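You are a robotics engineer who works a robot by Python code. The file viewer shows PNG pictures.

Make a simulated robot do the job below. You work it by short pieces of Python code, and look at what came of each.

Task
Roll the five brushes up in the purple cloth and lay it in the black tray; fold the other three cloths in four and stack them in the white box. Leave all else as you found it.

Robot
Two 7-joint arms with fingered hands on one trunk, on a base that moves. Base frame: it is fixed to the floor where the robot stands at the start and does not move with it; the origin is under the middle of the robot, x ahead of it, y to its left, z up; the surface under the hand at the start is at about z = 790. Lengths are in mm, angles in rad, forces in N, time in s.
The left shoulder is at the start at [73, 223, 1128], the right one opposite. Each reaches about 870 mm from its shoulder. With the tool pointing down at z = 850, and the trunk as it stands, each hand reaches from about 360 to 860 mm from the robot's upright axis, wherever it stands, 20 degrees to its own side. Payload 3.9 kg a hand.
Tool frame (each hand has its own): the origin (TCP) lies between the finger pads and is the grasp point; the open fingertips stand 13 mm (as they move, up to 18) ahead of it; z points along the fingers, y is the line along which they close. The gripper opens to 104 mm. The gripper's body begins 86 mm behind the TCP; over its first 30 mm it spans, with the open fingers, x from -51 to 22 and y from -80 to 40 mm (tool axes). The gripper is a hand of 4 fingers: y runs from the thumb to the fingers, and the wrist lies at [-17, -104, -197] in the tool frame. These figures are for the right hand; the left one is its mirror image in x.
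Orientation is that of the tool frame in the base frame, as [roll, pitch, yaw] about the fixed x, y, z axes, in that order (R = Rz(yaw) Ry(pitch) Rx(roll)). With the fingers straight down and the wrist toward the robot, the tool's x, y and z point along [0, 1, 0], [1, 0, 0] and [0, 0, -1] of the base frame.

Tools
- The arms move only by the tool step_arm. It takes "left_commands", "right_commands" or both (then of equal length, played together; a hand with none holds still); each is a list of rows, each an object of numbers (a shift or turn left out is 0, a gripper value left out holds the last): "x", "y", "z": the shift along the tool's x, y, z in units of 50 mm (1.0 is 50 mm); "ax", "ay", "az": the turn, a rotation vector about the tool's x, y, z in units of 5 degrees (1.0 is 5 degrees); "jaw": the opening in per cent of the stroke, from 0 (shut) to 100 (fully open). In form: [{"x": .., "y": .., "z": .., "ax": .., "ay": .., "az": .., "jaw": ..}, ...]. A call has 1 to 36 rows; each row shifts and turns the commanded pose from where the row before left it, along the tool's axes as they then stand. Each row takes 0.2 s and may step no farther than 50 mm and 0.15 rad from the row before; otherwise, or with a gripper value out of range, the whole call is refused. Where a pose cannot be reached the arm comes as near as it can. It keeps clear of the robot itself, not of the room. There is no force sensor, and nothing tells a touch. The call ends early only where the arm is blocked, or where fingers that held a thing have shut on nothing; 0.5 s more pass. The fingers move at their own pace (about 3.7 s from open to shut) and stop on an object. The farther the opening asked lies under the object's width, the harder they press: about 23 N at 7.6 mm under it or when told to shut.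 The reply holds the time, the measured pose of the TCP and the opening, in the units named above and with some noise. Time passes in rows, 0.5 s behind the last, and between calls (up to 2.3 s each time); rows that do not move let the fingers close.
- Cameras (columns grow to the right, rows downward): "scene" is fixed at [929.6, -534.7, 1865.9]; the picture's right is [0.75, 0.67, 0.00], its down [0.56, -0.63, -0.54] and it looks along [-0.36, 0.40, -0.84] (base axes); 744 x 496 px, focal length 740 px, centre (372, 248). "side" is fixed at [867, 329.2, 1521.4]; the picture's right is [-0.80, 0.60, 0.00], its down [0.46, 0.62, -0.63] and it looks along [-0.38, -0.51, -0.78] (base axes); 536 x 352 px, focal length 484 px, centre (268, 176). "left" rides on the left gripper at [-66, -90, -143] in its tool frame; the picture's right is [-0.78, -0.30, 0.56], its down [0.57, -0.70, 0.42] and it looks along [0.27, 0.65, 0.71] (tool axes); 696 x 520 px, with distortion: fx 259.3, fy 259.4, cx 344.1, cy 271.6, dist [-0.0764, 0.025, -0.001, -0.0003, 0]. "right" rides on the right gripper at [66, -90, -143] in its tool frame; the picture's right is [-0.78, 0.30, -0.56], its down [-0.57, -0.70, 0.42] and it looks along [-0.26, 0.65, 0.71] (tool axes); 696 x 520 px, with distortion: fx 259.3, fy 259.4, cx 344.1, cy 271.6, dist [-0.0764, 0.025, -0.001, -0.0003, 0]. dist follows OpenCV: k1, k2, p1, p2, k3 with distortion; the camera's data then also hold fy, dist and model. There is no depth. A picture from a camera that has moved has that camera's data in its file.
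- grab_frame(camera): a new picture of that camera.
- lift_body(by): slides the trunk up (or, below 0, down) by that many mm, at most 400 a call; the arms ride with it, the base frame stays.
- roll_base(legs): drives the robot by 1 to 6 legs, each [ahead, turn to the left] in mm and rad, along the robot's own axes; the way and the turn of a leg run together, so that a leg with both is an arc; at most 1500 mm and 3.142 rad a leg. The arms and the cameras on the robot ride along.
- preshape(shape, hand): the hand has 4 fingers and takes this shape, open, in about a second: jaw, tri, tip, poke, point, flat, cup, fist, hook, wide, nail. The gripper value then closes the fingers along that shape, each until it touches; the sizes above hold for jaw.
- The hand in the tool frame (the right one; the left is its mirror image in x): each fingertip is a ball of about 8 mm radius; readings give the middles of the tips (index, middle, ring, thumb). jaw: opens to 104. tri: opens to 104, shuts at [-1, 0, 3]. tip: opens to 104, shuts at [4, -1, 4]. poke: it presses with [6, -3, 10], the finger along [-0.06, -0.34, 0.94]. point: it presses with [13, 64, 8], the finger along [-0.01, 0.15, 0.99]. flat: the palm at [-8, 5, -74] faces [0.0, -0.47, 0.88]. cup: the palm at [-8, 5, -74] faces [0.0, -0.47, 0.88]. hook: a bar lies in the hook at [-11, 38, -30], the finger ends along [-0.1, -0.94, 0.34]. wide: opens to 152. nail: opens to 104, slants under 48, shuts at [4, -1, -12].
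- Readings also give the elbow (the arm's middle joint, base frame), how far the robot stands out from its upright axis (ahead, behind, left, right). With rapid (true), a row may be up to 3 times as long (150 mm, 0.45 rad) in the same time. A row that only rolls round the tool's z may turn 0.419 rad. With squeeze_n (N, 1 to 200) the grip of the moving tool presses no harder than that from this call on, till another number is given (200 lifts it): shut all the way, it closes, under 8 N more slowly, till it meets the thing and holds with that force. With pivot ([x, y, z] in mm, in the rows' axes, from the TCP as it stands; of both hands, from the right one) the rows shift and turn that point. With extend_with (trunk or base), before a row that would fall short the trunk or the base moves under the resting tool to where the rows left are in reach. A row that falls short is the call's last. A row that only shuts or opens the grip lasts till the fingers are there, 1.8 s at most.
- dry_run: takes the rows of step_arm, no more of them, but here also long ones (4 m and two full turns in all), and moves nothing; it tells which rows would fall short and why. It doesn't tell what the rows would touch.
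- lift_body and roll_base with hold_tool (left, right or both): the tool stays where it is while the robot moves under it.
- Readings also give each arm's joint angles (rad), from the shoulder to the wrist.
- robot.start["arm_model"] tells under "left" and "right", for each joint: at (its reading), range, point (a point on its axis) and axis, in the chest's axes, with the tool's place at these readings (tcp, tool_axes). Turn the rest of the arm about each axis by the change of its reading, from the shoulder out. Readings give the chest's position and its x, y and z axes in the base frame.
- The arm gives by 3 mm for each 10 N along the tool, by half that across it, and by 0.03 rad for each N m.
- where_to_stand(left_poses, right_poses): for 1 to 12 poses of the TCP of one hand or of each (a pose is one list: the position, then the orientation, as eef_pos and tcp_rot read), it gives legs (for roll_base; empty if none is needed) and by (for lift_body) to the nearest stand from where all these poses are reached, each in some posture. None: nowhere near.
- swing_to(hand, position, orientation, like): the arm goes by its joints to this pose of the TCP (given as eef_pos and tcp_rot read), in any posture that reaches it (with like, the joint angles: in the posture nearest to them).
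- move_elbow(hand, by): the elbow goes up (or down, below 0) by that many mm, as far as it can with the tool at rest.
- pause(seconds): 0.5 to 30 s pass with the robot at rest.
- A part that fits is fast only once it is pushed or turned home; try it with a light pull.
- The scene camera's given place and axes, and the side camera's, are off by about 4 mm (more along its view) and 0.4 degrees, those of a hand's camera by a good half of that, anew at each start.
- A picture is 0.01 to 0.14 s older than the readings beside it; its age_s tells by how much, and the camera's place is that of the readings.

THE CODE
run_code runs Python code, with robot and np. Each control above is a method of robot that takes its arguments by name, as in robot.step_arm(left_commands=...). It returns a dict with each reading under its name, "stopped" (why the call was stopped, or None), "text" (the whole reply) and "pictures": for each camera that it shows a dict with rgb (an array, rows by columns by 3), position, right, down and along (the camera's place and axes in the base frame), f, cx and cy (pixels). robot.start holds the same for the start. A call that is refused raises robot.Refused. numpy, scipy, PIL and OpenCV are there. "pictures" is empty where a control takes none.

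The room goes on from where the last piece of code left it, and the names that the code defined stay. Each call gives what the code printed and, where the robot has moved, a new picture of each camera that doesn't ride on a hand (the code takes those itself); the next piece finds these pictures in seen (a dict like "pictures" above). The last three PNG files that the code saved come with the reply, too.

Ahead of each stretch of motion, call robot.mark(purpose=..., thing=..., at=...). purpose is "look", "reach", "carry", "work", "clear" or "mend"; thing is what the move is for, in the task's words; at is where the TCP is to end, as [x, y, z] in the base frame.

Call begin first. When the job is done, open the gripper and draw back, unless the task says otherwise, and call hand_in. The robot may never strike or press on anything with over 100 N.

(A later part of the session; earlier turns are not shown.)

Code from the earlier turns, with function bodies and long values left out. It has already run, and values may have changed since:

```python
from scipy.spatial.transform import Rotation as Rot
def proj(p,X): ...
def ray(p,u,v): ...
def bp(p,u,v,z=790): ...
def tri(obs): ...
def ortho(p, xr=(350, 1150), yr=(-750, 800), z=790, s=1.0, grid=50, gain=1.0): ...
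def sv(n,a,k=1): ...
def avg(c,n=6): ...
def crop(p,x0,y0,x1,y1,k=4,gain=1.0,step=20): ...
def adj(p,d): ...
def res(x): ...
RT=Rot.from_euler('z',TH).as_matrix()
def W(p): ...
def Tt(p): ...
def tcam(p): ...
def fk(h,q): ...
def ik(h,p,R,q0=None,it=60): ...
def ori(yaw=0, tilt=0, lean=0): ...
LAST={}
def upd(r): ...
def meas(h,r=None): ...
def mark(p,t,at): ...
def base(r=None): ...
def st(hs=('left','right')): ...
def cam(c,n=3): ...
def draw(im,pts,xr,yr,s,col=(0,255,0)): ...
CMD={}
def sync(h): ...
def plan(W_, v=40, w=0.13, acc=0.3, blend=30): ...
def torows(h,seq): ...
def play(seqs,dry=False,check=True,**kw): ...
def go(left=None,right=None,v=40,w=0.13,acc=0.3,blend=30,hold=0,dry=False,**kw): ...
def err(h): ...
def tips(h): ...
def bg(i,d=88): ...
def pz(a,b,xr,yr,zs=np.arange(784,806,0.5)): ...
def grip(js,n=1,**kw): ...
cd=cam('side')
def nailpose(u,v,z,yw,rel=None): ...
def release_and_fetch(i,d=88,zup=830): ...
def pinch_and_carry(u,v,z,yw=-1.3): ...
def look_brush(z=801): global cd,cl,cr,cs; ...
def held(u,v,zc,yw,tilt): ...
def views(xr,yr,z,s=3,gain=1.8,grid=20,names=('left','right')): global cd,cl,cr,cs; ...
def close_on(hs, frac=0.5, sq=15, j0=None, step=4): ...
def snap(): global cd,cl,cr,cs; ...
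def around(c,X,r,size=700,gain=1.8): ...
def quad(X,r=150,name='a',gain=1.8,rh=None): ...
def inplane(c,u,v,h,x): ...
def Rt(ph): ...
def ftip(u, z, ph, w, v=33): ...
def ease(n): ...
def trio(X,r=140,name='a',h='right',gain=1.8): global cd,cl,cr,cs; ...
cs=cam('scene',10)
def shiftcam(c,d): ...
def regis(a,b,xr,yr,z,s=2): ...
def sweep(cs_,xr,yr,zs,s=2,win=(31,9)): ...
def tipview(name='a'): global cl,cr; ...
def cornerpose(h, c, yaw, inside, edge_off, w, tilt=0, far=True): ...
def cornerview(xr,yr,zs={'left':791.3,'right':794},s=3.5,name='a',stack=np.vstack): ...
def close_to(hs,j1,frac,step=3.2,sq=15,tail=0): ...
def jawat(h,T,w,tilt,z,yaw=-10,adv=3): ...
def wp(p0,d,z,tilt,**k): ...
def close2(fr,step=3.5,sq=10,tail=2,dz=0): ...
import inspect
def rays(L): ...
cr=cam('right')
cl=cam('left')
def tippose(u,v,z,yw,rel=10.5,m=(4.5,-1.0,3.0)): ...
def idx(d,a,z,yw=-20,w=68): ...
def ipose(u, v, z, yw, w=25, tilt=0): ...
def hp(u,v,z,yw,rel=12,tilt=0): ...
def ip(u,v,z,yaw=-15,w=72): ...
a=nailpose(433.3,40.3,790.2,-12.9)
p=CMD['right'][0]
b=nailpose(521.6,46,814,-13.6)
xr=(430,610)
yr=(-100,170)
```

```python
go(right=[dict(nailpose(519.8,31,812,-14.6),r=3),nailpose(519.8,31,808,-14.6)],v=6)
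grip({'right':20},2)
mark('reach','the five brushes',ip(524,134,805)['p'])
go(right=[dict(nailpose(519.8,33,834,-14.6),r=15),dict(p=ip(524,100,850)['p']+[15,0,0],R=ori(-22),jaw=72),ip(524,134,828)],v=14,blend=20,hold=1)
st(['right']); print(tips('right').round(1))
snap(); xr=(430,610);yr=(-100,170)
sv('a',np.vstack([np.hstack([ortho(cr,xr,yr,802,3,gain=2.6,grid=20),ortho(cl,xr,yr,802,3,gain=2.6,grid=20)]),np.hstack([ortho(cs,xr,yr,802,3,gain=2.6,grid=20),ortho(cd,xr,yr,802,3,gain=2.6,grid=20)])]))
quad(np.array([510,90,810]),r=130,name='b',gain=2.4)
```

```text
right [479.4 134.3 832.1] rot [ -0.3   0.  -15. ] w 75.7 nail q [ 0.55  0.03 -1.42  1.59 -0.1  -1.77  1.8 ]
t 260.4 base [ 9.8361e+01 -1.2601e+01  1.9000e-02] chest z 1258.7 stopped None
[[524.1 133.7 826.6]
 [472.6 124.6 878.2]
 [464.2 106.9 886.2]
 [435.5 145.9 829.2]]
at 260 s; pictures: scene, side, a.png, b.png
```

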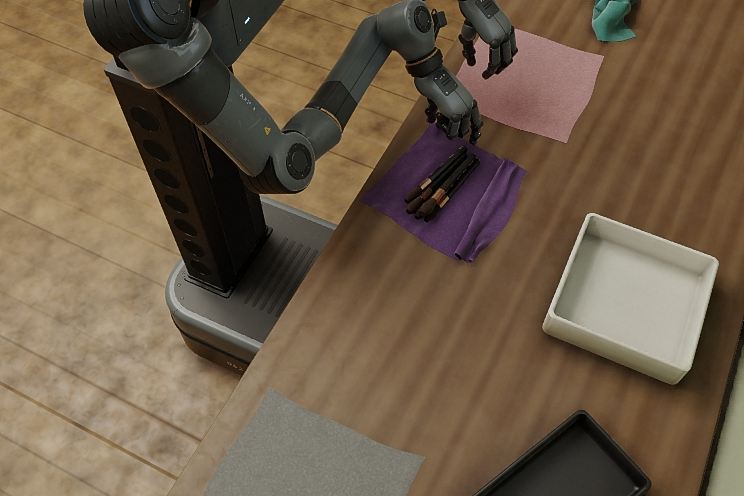

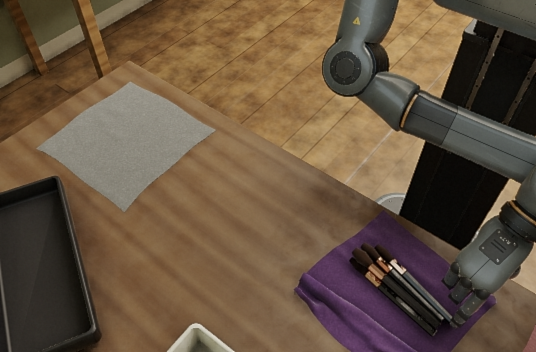

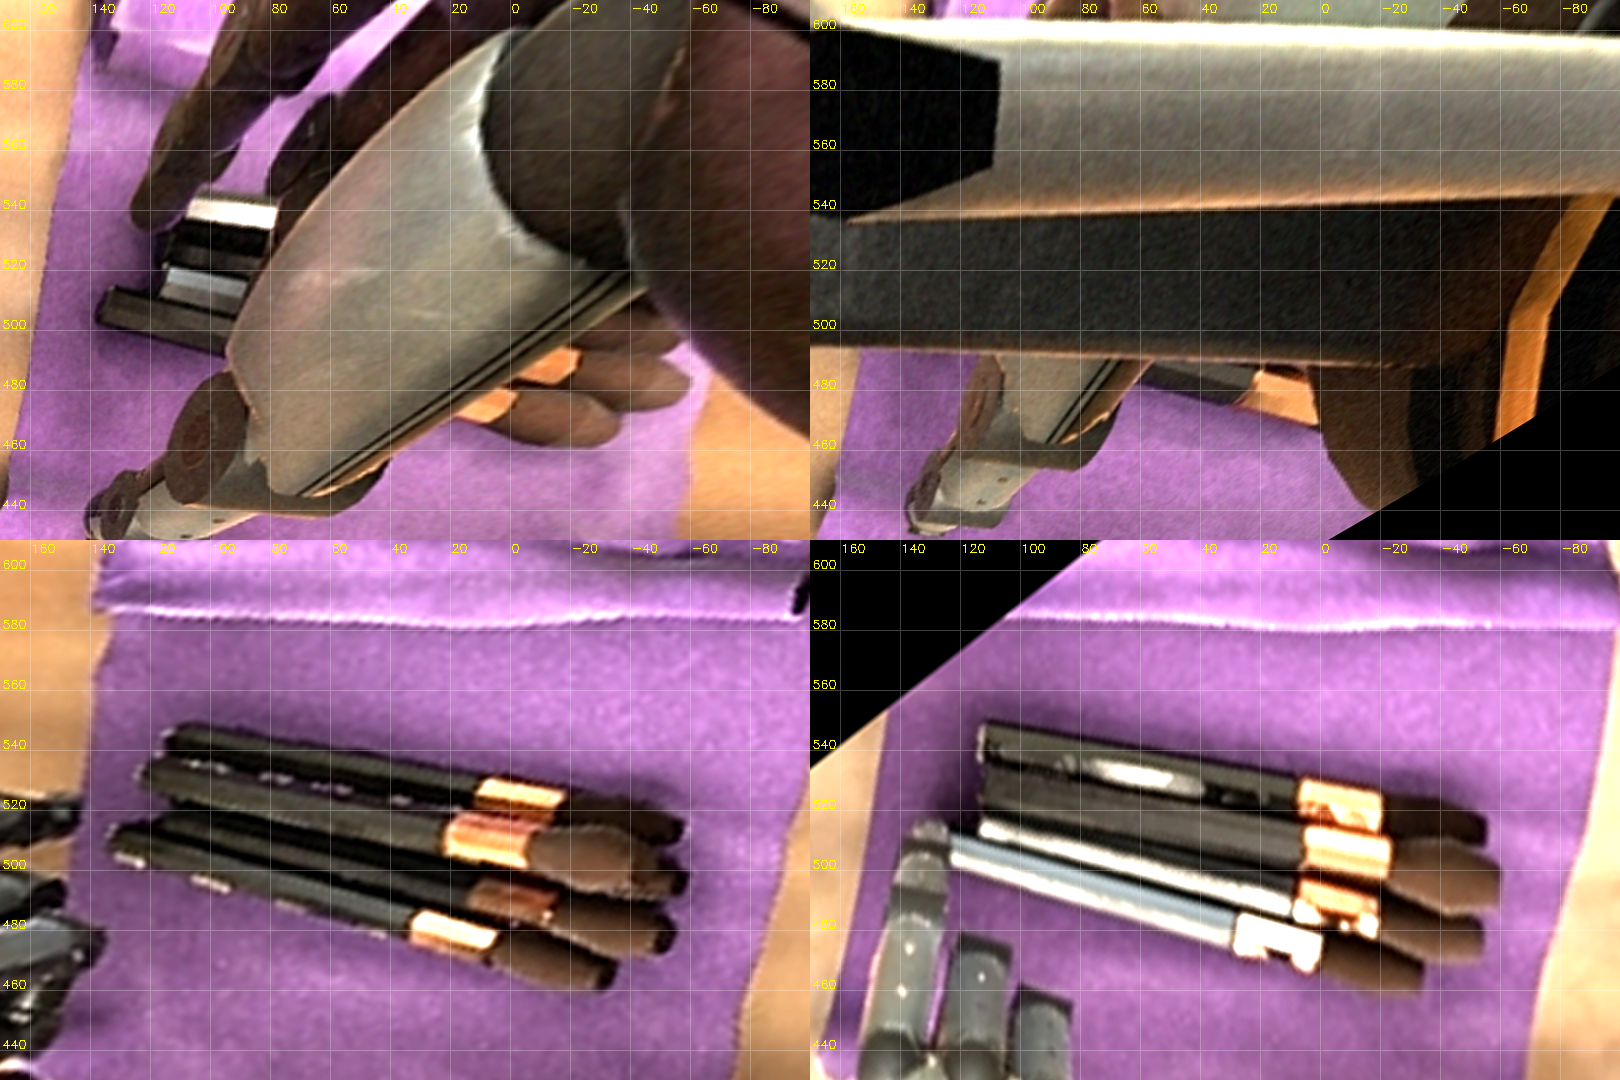

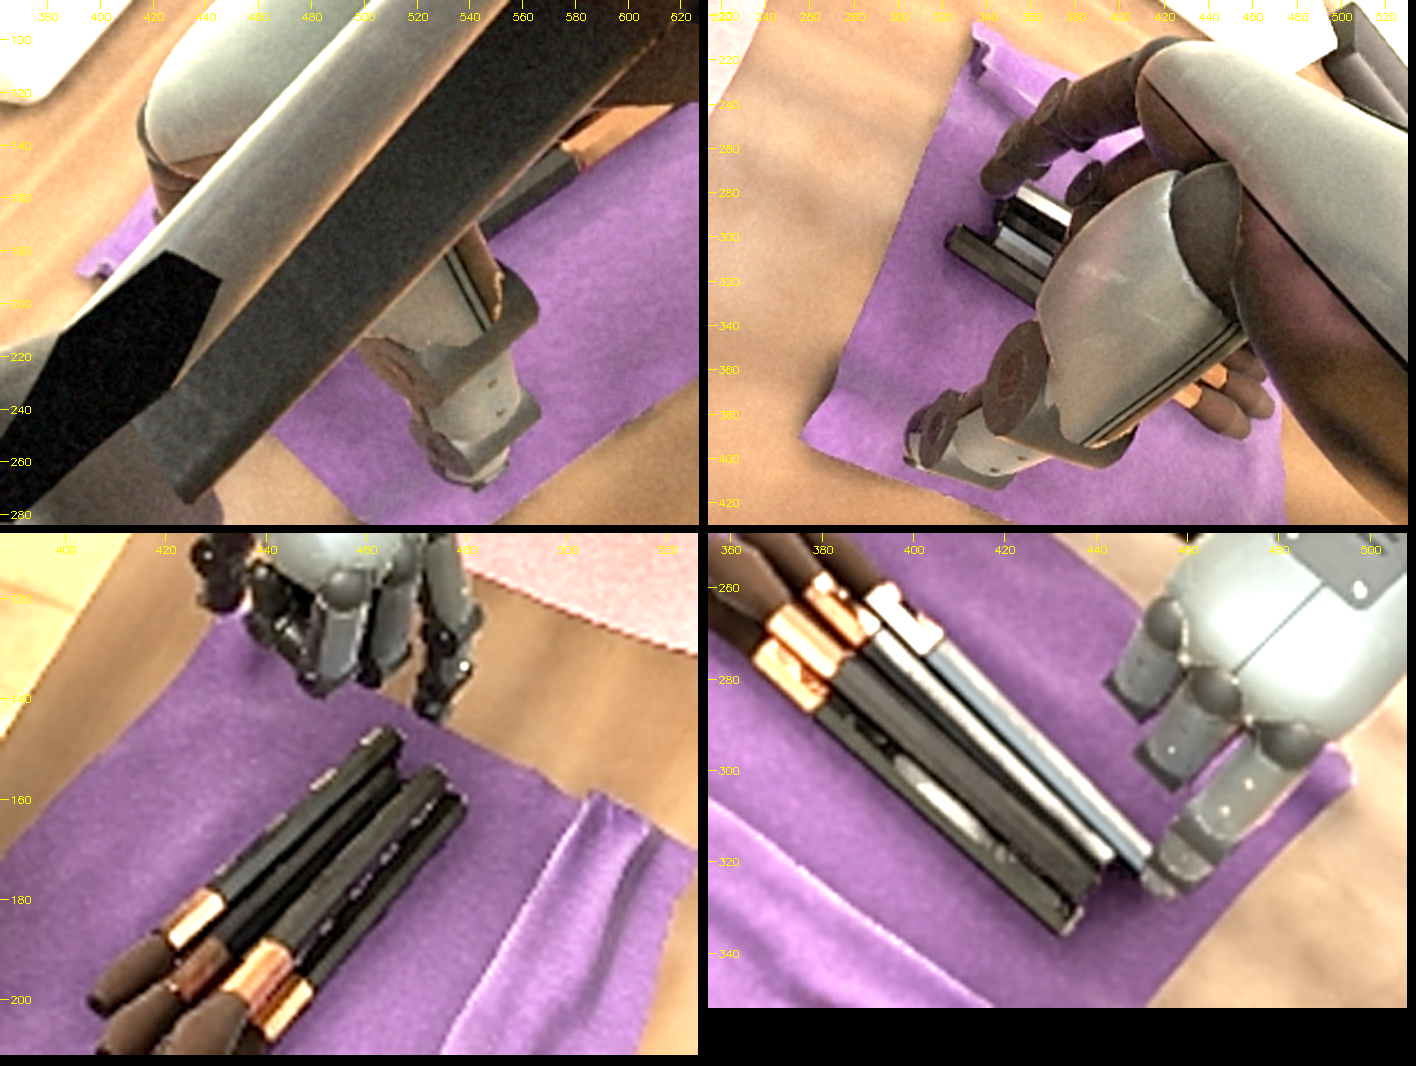

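```python
pl=CMD['left'][0]
L=[dict(p=pl+np.array([0,35,10])*f) for f in (0.6,0.9,1,1,1,1,1)]
Rr=[dict(ip(523.5,127,805.5),v=8,r=2),dict(ip(507,126,805),v=6,r=6),dict(ip(492,117,805),v=7,r=8),dict(ip(478,98,805),v=8,r=10),dict(ip(469,55,805),r=4),dict(ip(473,55,824),r=8),dict(nailpose(453,55,818,-5),jaw=23)]
for a,b in zip(L,Rr):
    for k in('v','r'):
        if k in b: a[k]=b[k]
go(left=L,right=Rr,v=12,blend=6,hold=7)
st(); print(tips('right').round(1))
snap(); xr=(400,580);yr=(-100,170)
sv('a',np.vstack([np.hstack([ortho(cr,xr,yr,802,3,gain=2.6,grid=20),ortho(cl,xr,yr,802,3,gain=2.6,grid=20)]),np.hstack([ortho(cs,xr,yr,802,3,gain=2.6,grid=20),ortho(cd,xr,yr,802,3,gain=2.6,grid=20)])]))
```

```text
left [479.3 297.4 884.4] rot [ -0.1  -0.1 -14.9] w 22.4 jaw q [-0.52  0.63 -0.04  2.39  0.53 -1.09  0.06]
right [453.3  49.8 817.9] rot [ -0.1   0.1 -21.6] w 24.2 nail q [ 0.41  0.26 -1.44  1.83 -0.19 -1.83  1.88]
t 265.8 base [ 9.8361e+01 -1.2601e+01  1.9000e-02] chest z 1258.8 stopped None
[[474.   50.3 830.3]
 [445.4  40.8 863.9]
 [435.   24.2 871.9]
 [434.6  57.5 832.3]]
at 266 s; pictures: scene, side, a.png
```

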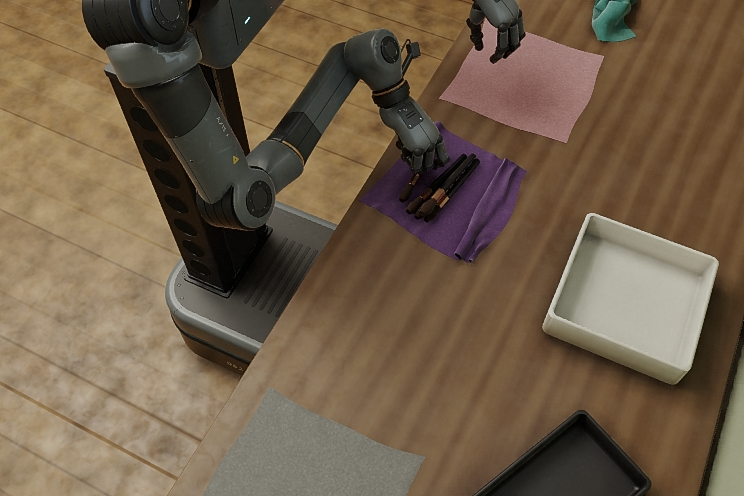

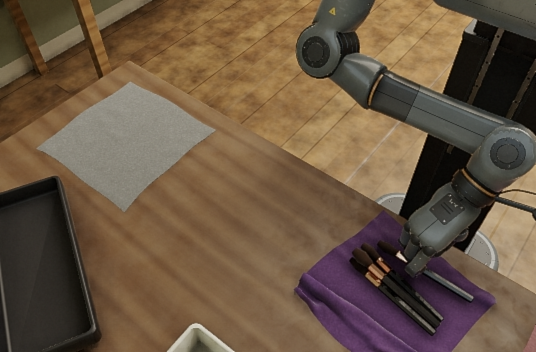

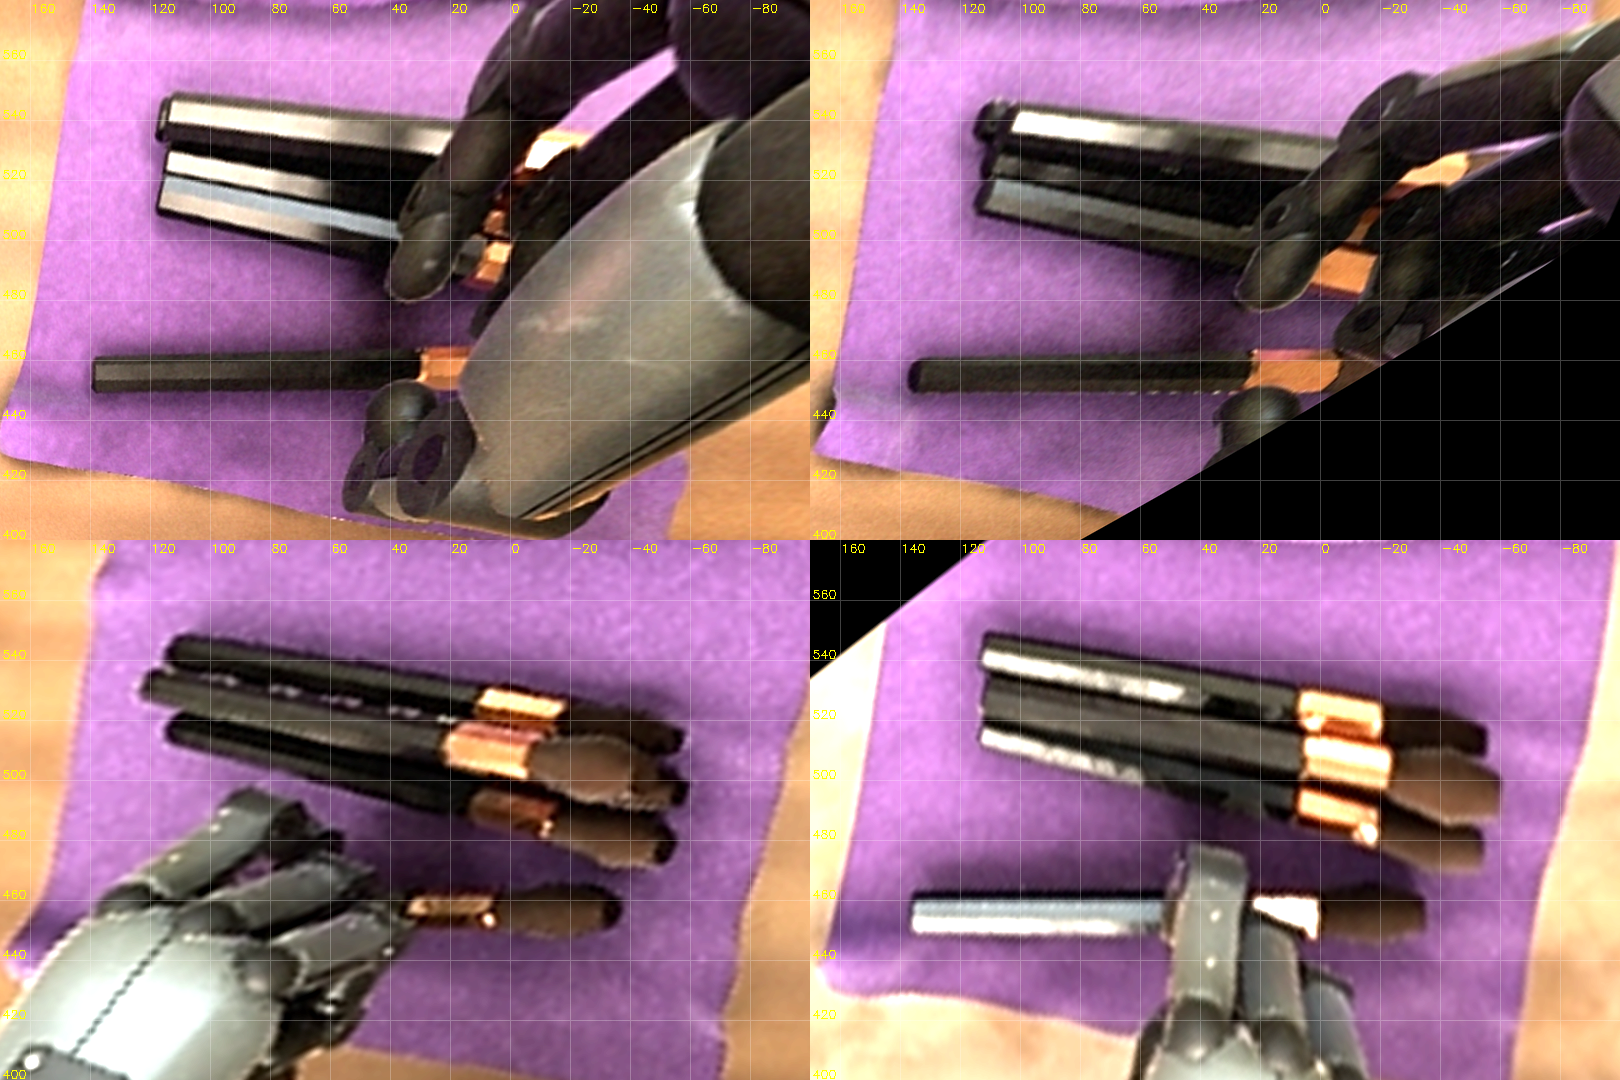

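```python
mark('reach','the five brushes',nailpose(446.5,53,790.2,1)['p'])
go(right=[dict(nailpose(454,53,798,1),r=3),dict(nailpose(446.5,53,795,1),r=2,v=5),dict(nailpose(446.5,53,790.2,1),v=5)],v=9,w=0.1)
print(tips('right').round(1),err('right'))
grip({'right':0},1,squeeze_n=5); print('w',LAST['right_grip_width'])
p=CMD['right'][0]; b=held(505.5,49.5,832,-14.5,-15)
mark('carry','the five brushes',b['p'])
go(right=[dict(p=[p[0],p[1],836],v=8,r=15),held(505.5,49.5,852,-14.5,-15),dict(b,v=10)],v=26,blend=20)
st(['right']); print(tips('right').round(1),err('right'))
snap(); xr=(430,610);yr=(-100,170)
sv('a',np.vstack([np.hstack([ortho(cr,xr,yr,832,3,gain=2.6,grid=20),ortho(cl,xr,yr,832,3,gain=2.6,grid=20)]),np.hstack([ortho(cs,xr,yr,832,3,gain=2.6,grid=20),ortho(cd,xr,yr,832,3,gain=2.6,grid=20)])]))
quad(np.array([510,50,820]),r=130,name='b',gain=2.4)
```

```text
[[468.5  50.2 802. ]
 [441.1  37.9 835.8]
 [432.5  20.3 843.8]
 [428.6  53.3 804.1]] (array([-0.1, -1.2, -0.5]), array([-0.27,  0.11, -0.07]))
w 7.5
right [503.2  44.4 819.6] rot [ -7.9  12.7 -32. ] w 7.3 nail q [ 0.48  0.14 -1.19  1.66  0.11 -1.9   1.78]
t 271.7 base [ 9.8361e+01 -1.2601e+01  1.9000e-02] chest z 1259.1 stopped None
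[[516.3  47.4 828.7]
 [509.6  35.6 874.5]
 [499.8  20.6 885.3]
 [494.3  52.8 835.3]] (array([ 0.3, -0.4, -0.7]), array([-0.08, -0.1 , -0.1 ]))
at 272 s; pictures: scene, side, a.png, b.png
```

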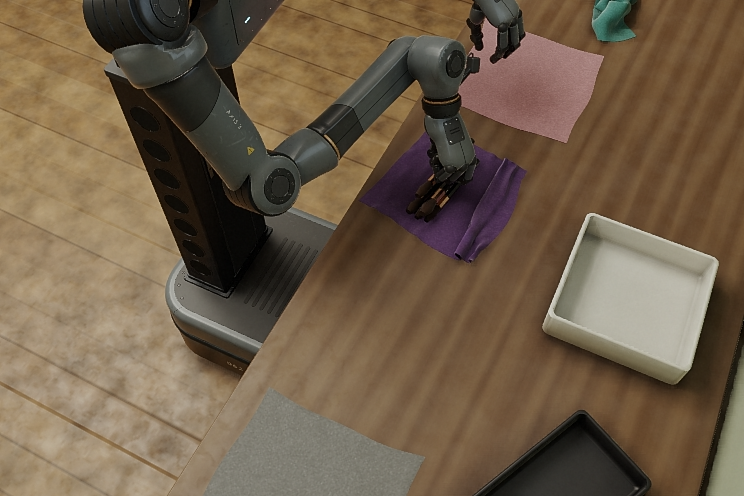

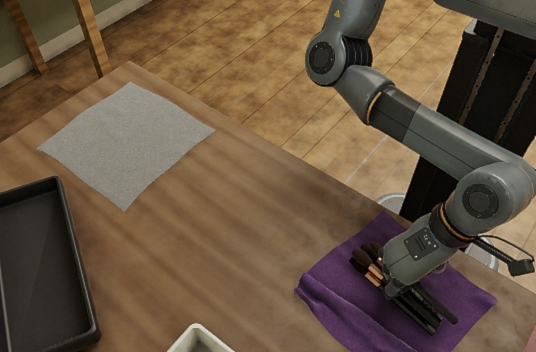

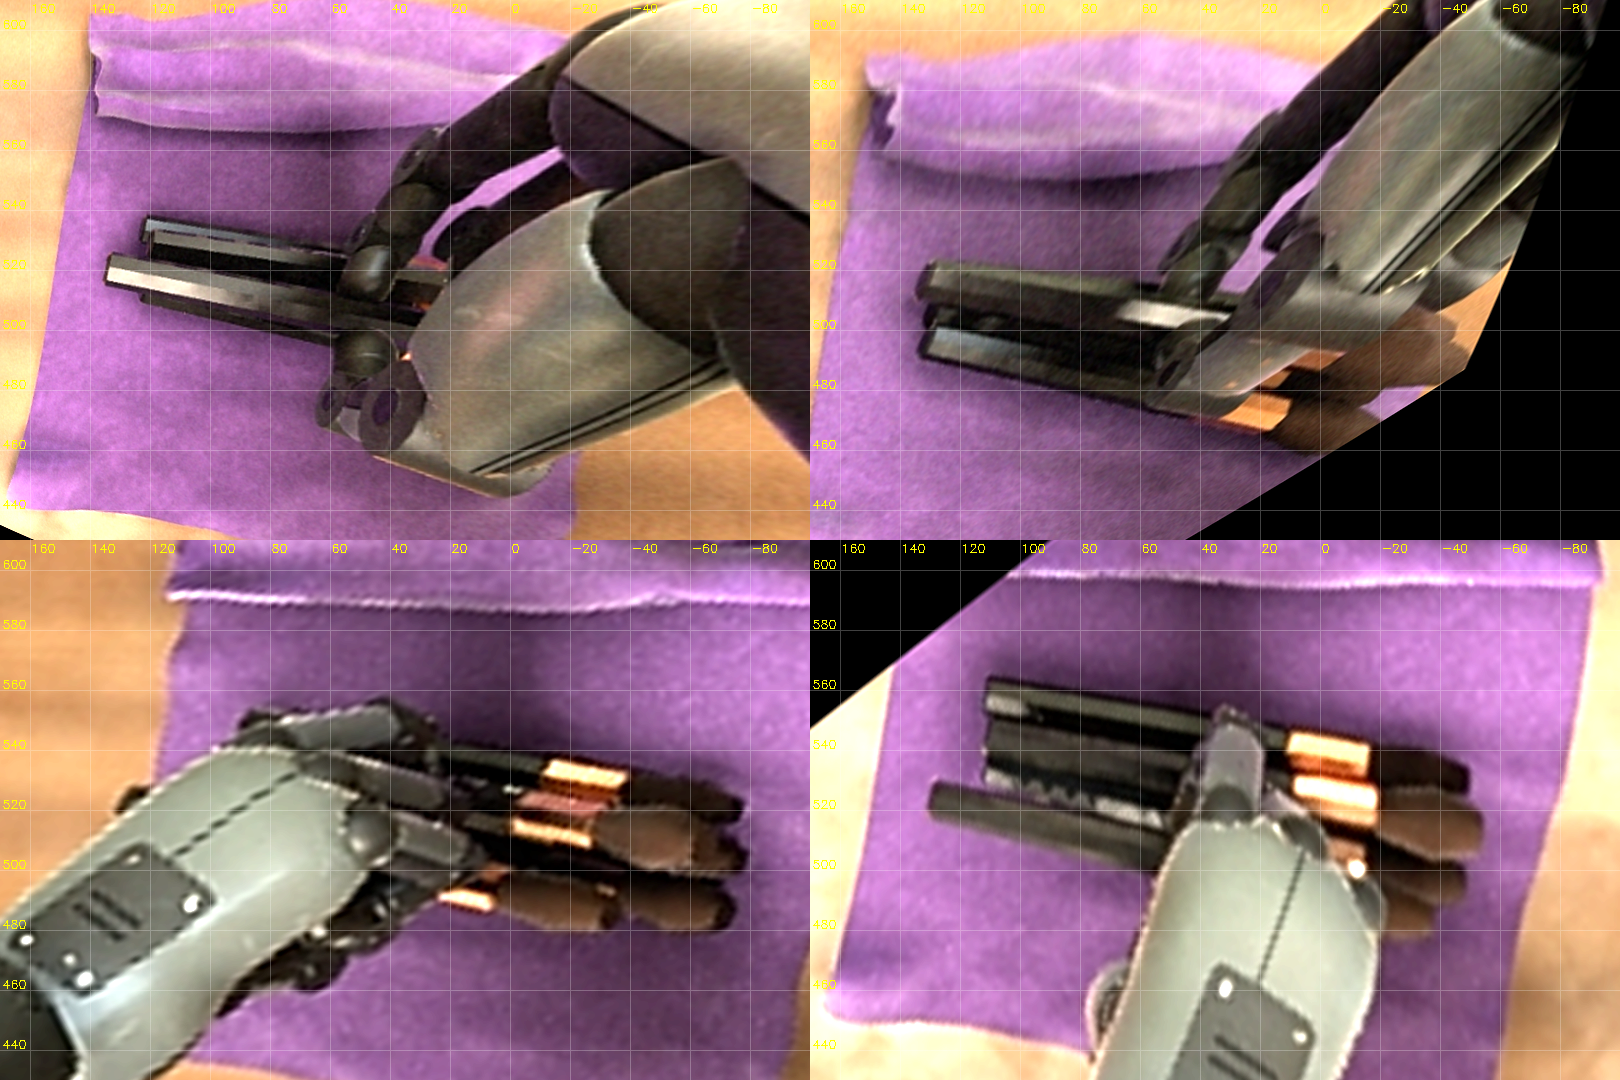

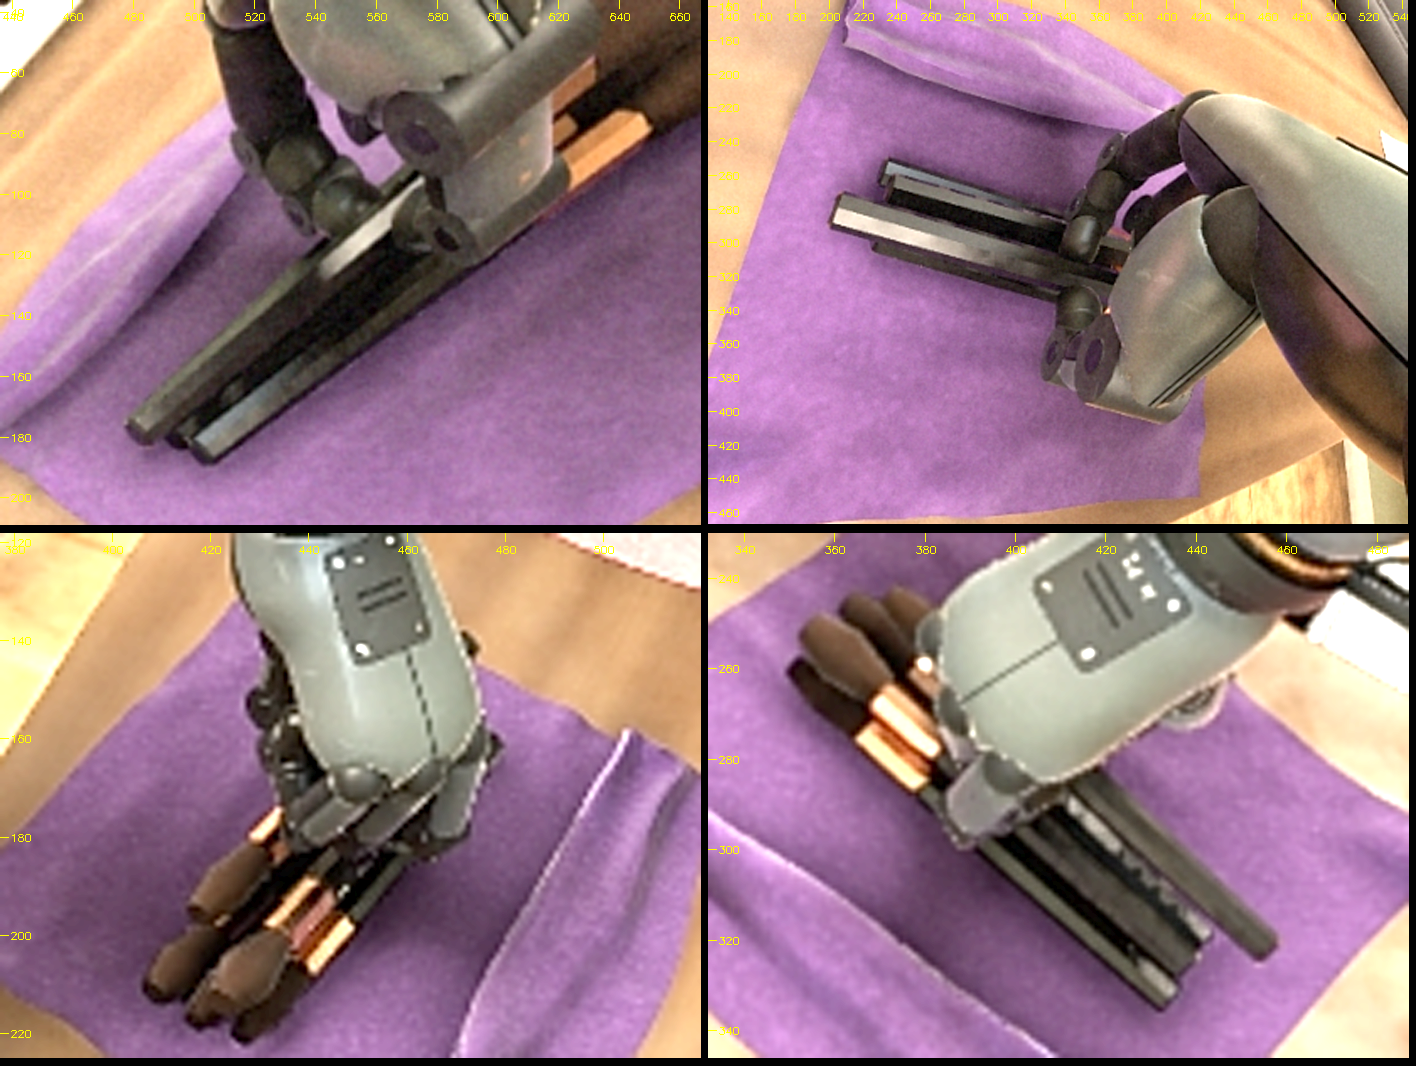

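```python
go(right=[dict(held(508,49.5,834,-14.5,0),r=4),held(508.5,49.5,826.5,-14.5,13)],v=5,w=0.1)
print(tips('right').round(1),err('right'))
snap(); xr=(430,610);yr=(-100,170)
sv('a',np.vstack([np.hstack([ortho(cr,xr,yr,826,3,gain=2.6,grid=20),ortho(cl,xr,yr,826,3,gain=2.6,grid=20)]),np.hstack([ortho(cs,xr,yr,826,3,gain=2.6,grid=20),ortho(cd,xr,yr,826,3,gain=2.6,grid=20)])]))
```

```text
[[518.7  47.6 829.1]
 [491.5  35.6 866.5]
 [477.9  20.6 871.5]
 [496.2  52.8 824.7]] (array([-0.2, -0.2,  0.1]), array([0.05, 0.09, 0.06]))
at 273 s; pictures: scene, side, a.png
```

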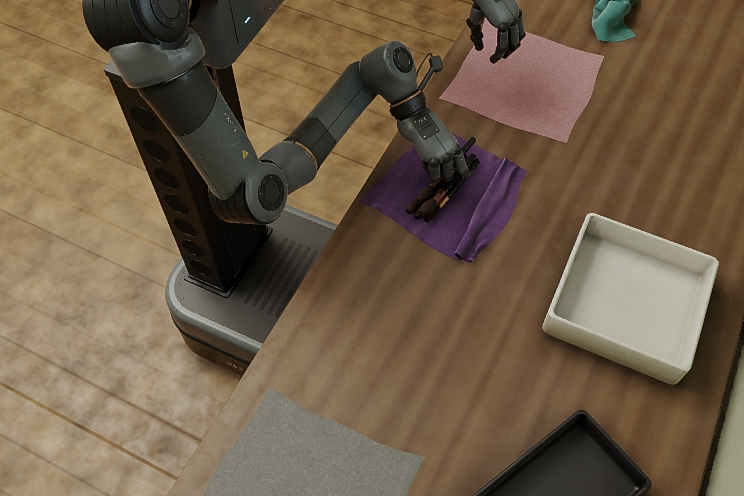

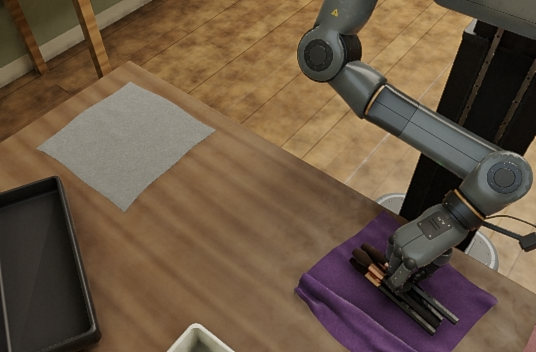

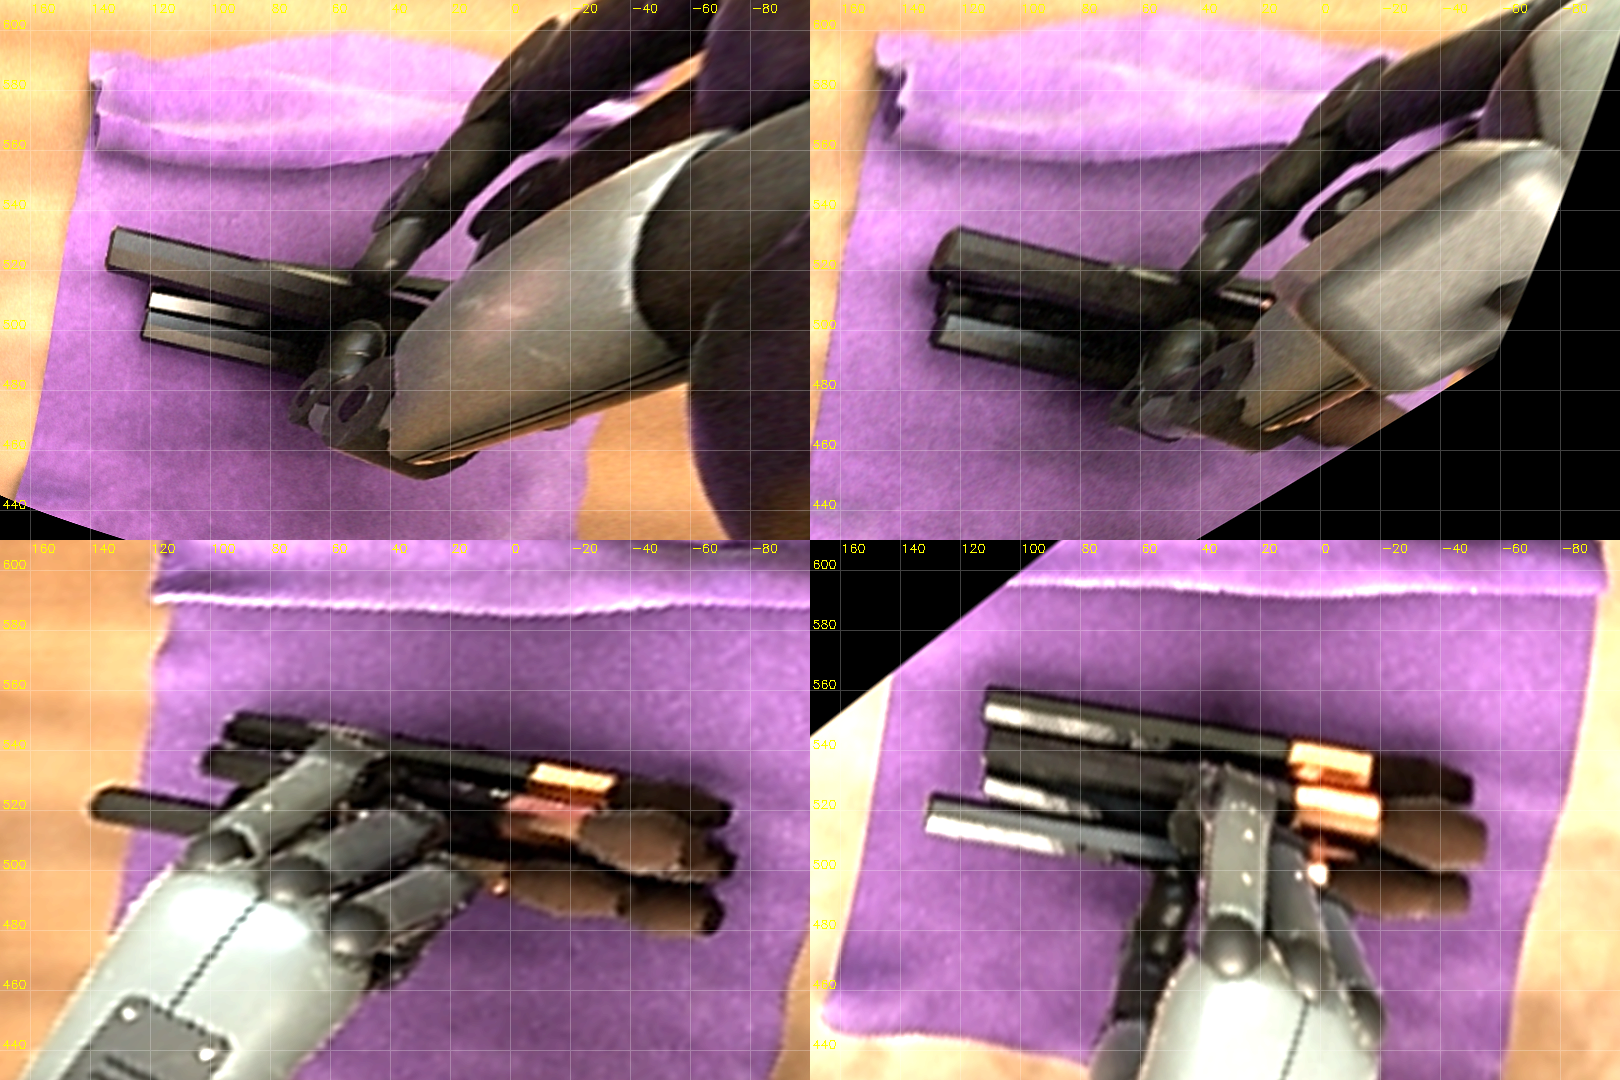

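```python
mark('clear','the five brushes',[440,-35,860])
grip({'right':20},2)
p=CMD['right'][0]
go(right=[dict(p=p+[0,0,32],r=18),dict(p=[440,-35,862],R=ori(-10),jaw=50)],v=22,blend=20)
st(['right'])
snap(); xr=(370,650);yr=(-120,190)
sv('a',np.vstack([np.hstack([ortho(cr,xr,yr,795,2.5,gain=2.4,grid=20),ortho(cl,xr,yr,795,2.5,gain=2.4,grid=20)]),np.hstack([ortho(cs,xr,yr,795,2.5,gain=2.4,grid=20),ortho(cd,xr,yr,795,2.5,gain=2.4,grid=20)])]))
quad(np.array([510,40,810]),r=140,name='b',gain=2.4)
```

```text
right [439.7 -35.4 861.6] rot [ -0.2  -0.1 -10. ] w 52.1 nail q [ 0.39  0.65 -1.45  2.25 -0.19 -1.75  1.73]
t 277.1 base [ 9.8361e+01 -1.2601e+01  1.9000e-02] chest z 1258.5 stopped None
at 277 s; pictures: scene, side, a.png, b.png
```

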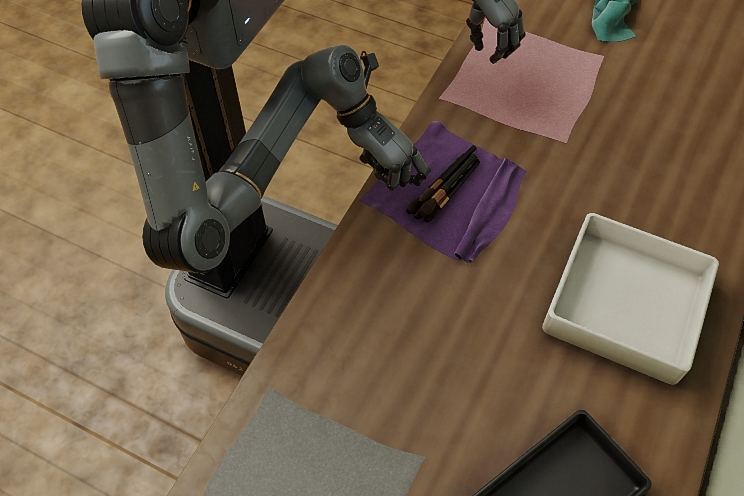

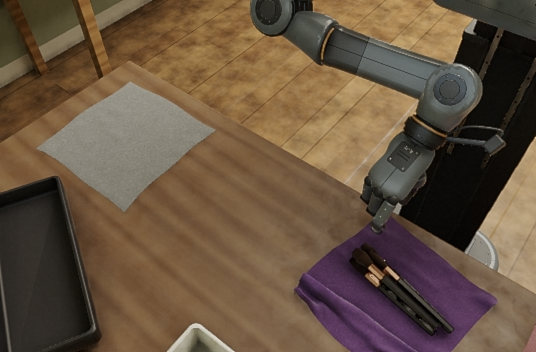

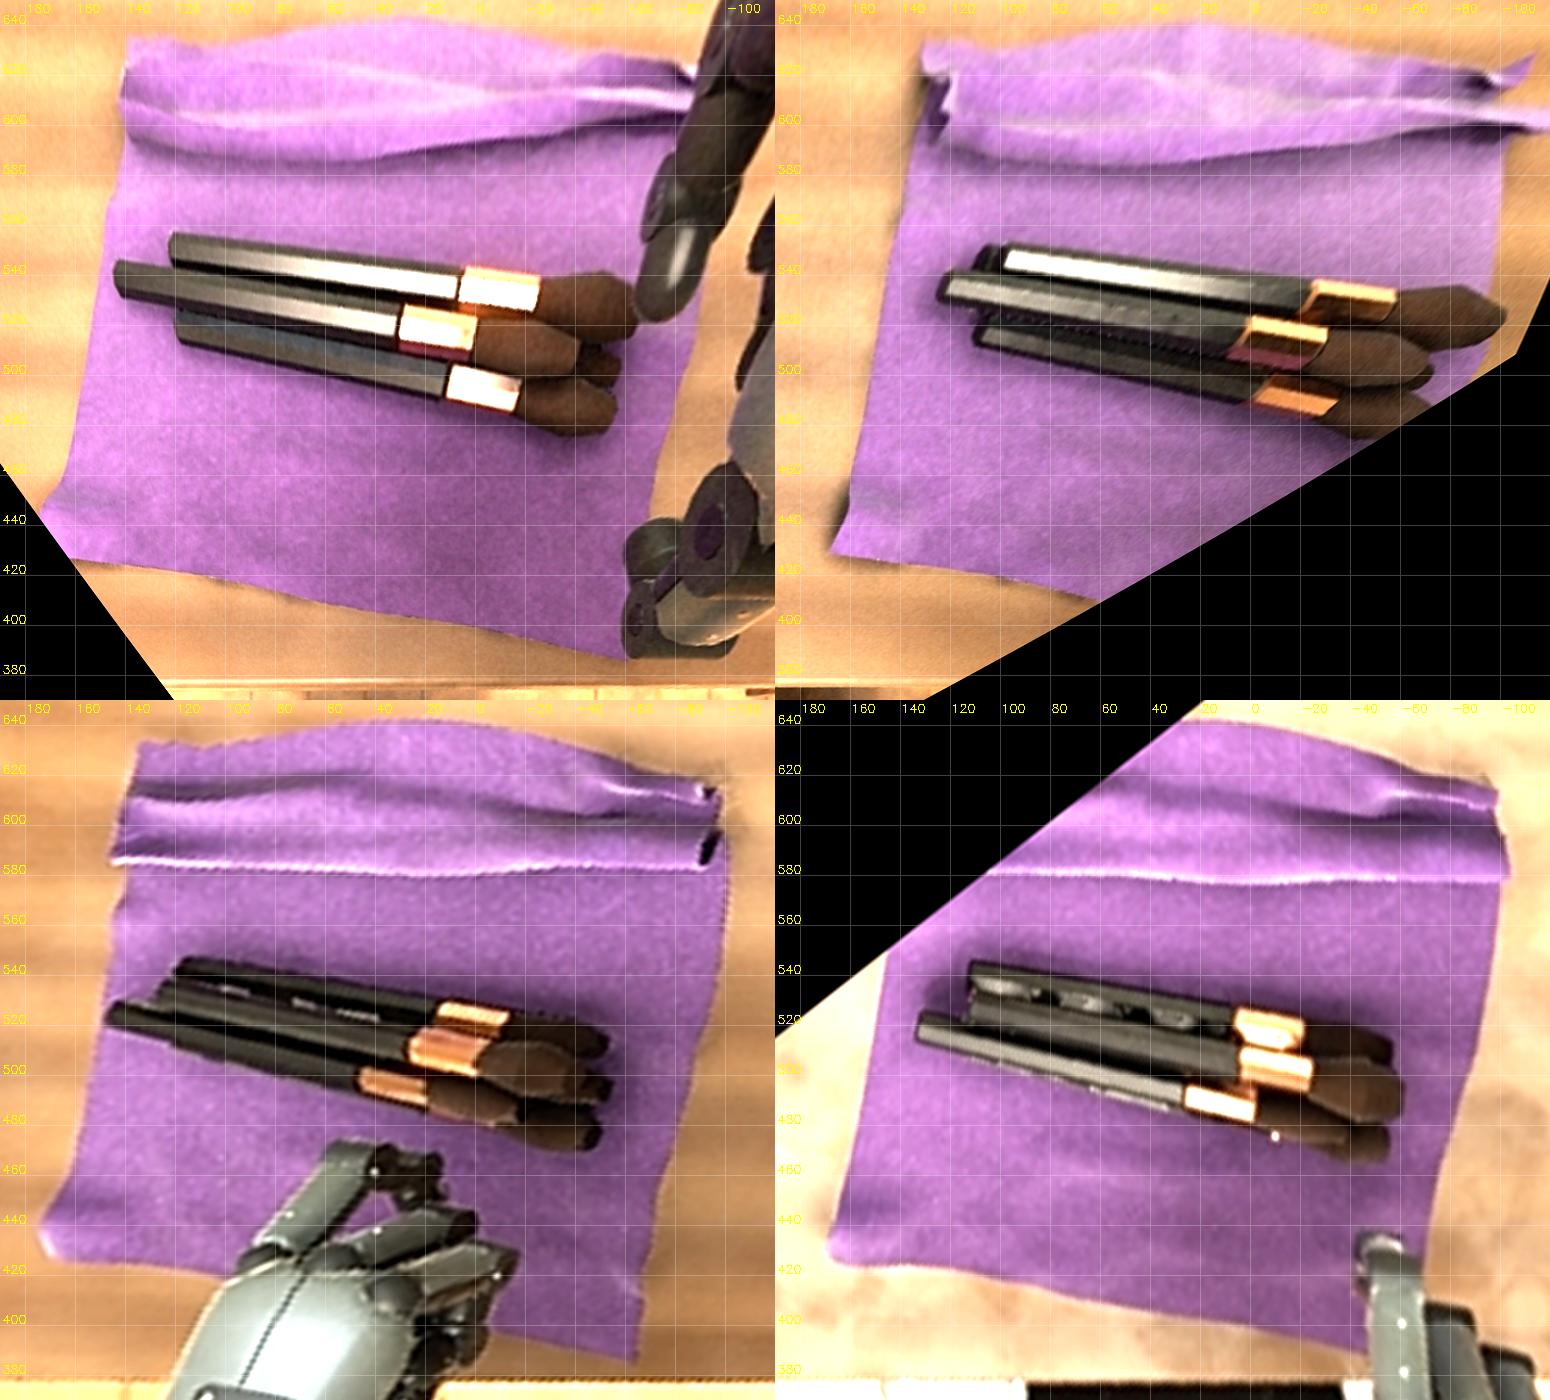

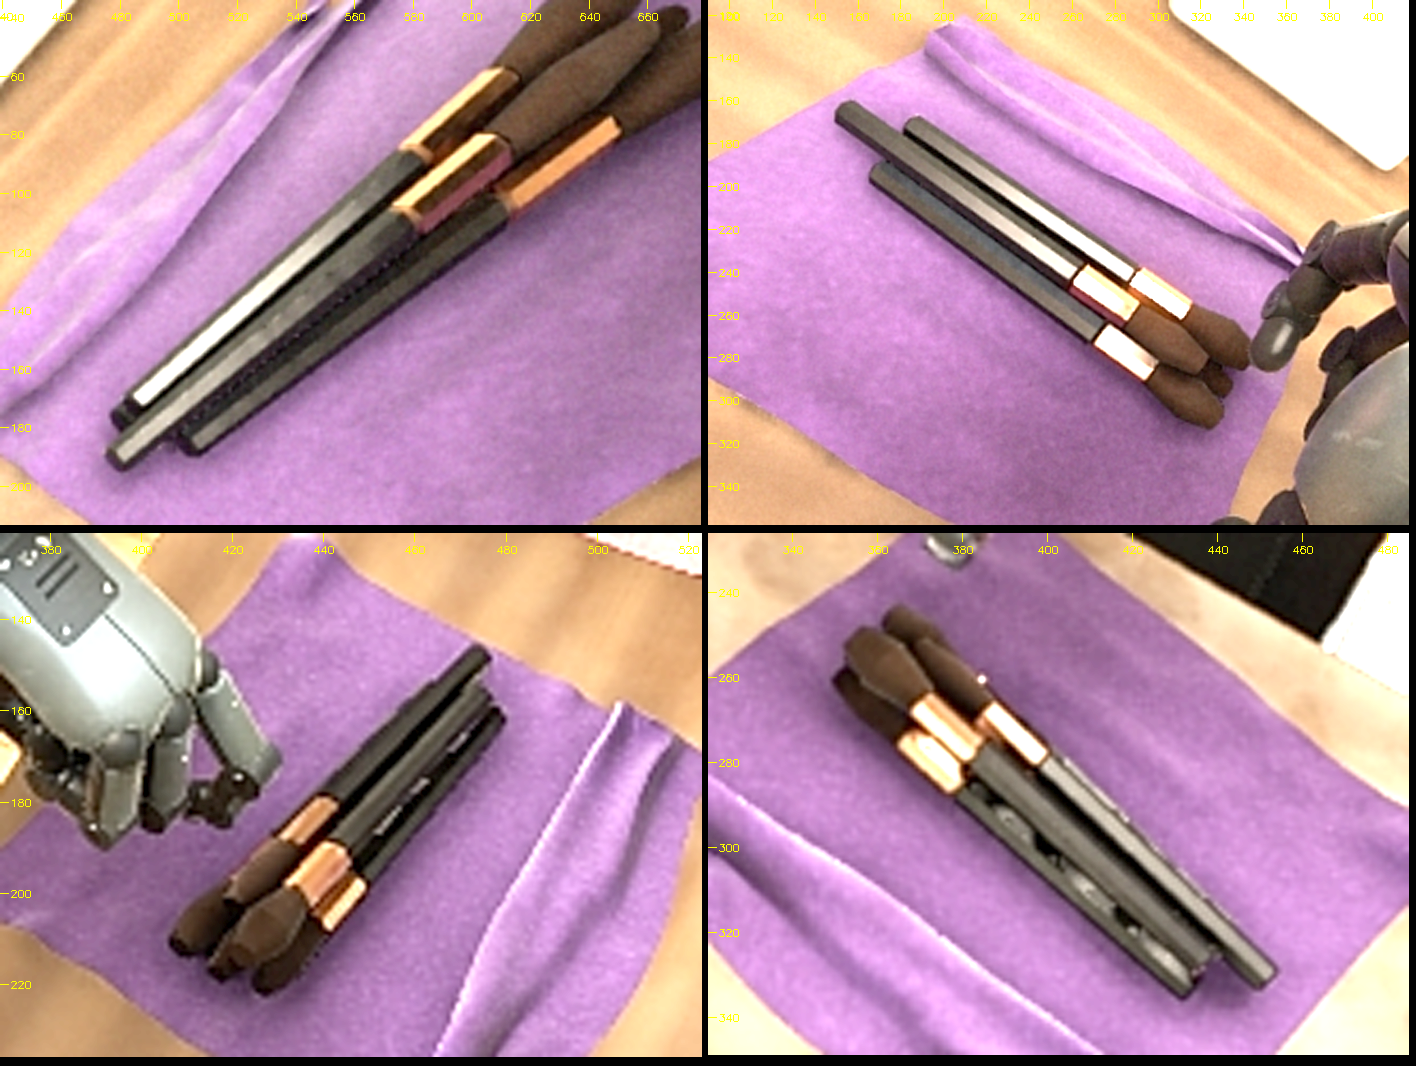

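```python
def P6(p,R): return [float(x) for x in np.r_[W(np.array(p,float)),Rot.from_matrix(RT@R).as_euler('xyz')]]
Lp=[P6([450,141,799],ori(-14)),P6([385,135,785],ori(-4,45)),P6([360,135,790],ori(-4,45)),P6([500,135,830],ori(-4,-20)),P6([640,130,800],ori(-4,0))]
Rp=[P6([415,-33,801],ori(-5)),P6([385,-45,785],ori(4,45)),P6([360,-45,790],ori(4,45)),P6([500,-45,830],ori(4,-20)),P6([640,-50,800],ori(4,0))]
r=robot.where_to_stand(left_poses=Lp,right_poses=Rp); print(r['text'][:700])
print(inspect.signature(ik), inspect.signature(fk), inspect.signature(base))
print({k:LAST[k] for k in LAST if 'stands' in k or 'out' in k or 'elbow' in k})
for h in('left','right'): print([j['range'] for j in robot.start['arm_model'][h]['joints']] if 'joints' in robot.start['arm_model'][h] else robot.start['arm_model'][h])
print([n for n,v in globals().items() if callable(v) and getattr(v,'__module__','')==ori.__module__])
```

```text
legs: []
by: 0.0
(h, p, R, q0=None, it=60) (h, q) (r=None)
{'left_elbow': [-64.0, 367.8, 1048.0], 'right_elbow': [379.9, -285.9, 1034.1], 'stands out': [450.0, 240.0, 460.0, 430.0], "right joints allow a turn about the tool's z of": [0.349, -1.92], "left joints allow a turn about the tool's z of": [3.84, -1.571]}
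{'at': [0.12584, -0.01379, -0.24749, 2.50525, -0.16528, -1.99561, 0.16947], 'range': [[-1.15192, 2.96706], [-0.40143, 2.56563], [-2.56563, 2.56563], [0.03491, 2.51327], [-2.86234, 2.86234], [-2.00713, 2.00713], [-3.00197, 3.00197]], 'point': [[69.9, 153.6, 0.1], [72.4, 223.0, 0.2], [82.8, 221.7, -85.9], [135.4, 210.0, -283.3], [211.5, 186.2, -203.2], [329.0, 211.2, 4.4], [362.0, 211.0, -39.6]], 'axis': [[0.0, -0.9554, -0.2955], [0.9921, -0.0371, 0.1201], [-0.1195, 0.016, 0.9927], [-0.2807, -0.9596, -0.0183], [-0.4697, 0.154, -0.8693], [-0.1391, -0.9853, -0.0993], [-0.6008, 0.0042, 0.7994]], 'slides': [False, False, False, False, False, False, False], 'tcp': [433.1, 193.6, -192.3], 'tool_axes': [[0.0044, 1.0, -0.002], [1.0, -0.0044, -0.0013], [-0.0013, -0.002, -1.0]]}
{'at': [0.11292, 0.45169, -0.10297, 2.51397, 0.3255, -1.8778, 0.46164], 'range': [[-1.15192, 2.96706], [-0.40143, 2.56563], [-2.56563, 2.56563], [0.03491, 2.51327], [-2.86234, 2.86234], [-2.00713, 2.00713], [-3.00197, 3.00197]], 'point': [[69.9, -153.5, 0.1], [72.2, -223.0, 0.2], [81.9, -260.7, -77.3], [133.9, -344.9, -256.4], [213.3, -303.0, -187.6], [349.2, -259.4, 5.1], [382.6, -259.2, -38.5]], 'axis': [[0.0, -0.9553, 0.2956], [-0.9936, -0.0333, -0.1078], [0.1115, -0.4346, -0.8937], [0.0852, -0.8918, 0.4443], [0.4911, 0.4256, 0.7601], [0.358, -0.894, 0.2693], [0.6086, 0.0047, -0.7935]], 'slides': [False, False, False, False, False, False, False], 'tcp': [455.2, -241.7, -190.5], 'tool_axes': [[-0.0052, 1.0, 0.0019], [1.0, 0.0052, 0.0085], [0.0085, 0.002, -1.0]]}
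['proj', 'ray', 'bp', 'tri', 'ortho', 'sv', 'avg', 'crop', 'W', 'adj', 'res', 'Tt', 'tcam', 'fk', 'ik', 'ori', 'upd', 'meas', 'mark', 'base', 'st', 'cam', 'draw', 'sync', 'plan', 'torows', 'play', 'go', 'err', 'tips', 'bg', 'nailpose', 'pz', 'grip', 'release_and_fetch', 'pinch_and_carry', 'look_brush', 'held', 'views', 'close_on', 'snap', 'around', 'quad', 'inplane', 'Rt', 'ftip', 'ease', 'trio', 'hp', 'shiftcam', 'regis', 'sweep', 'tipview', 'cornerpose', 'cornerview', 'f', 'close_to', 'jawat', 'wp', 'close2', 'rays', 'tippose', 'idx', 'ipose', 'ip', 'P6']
at 277 s; pictures: scene, side
```

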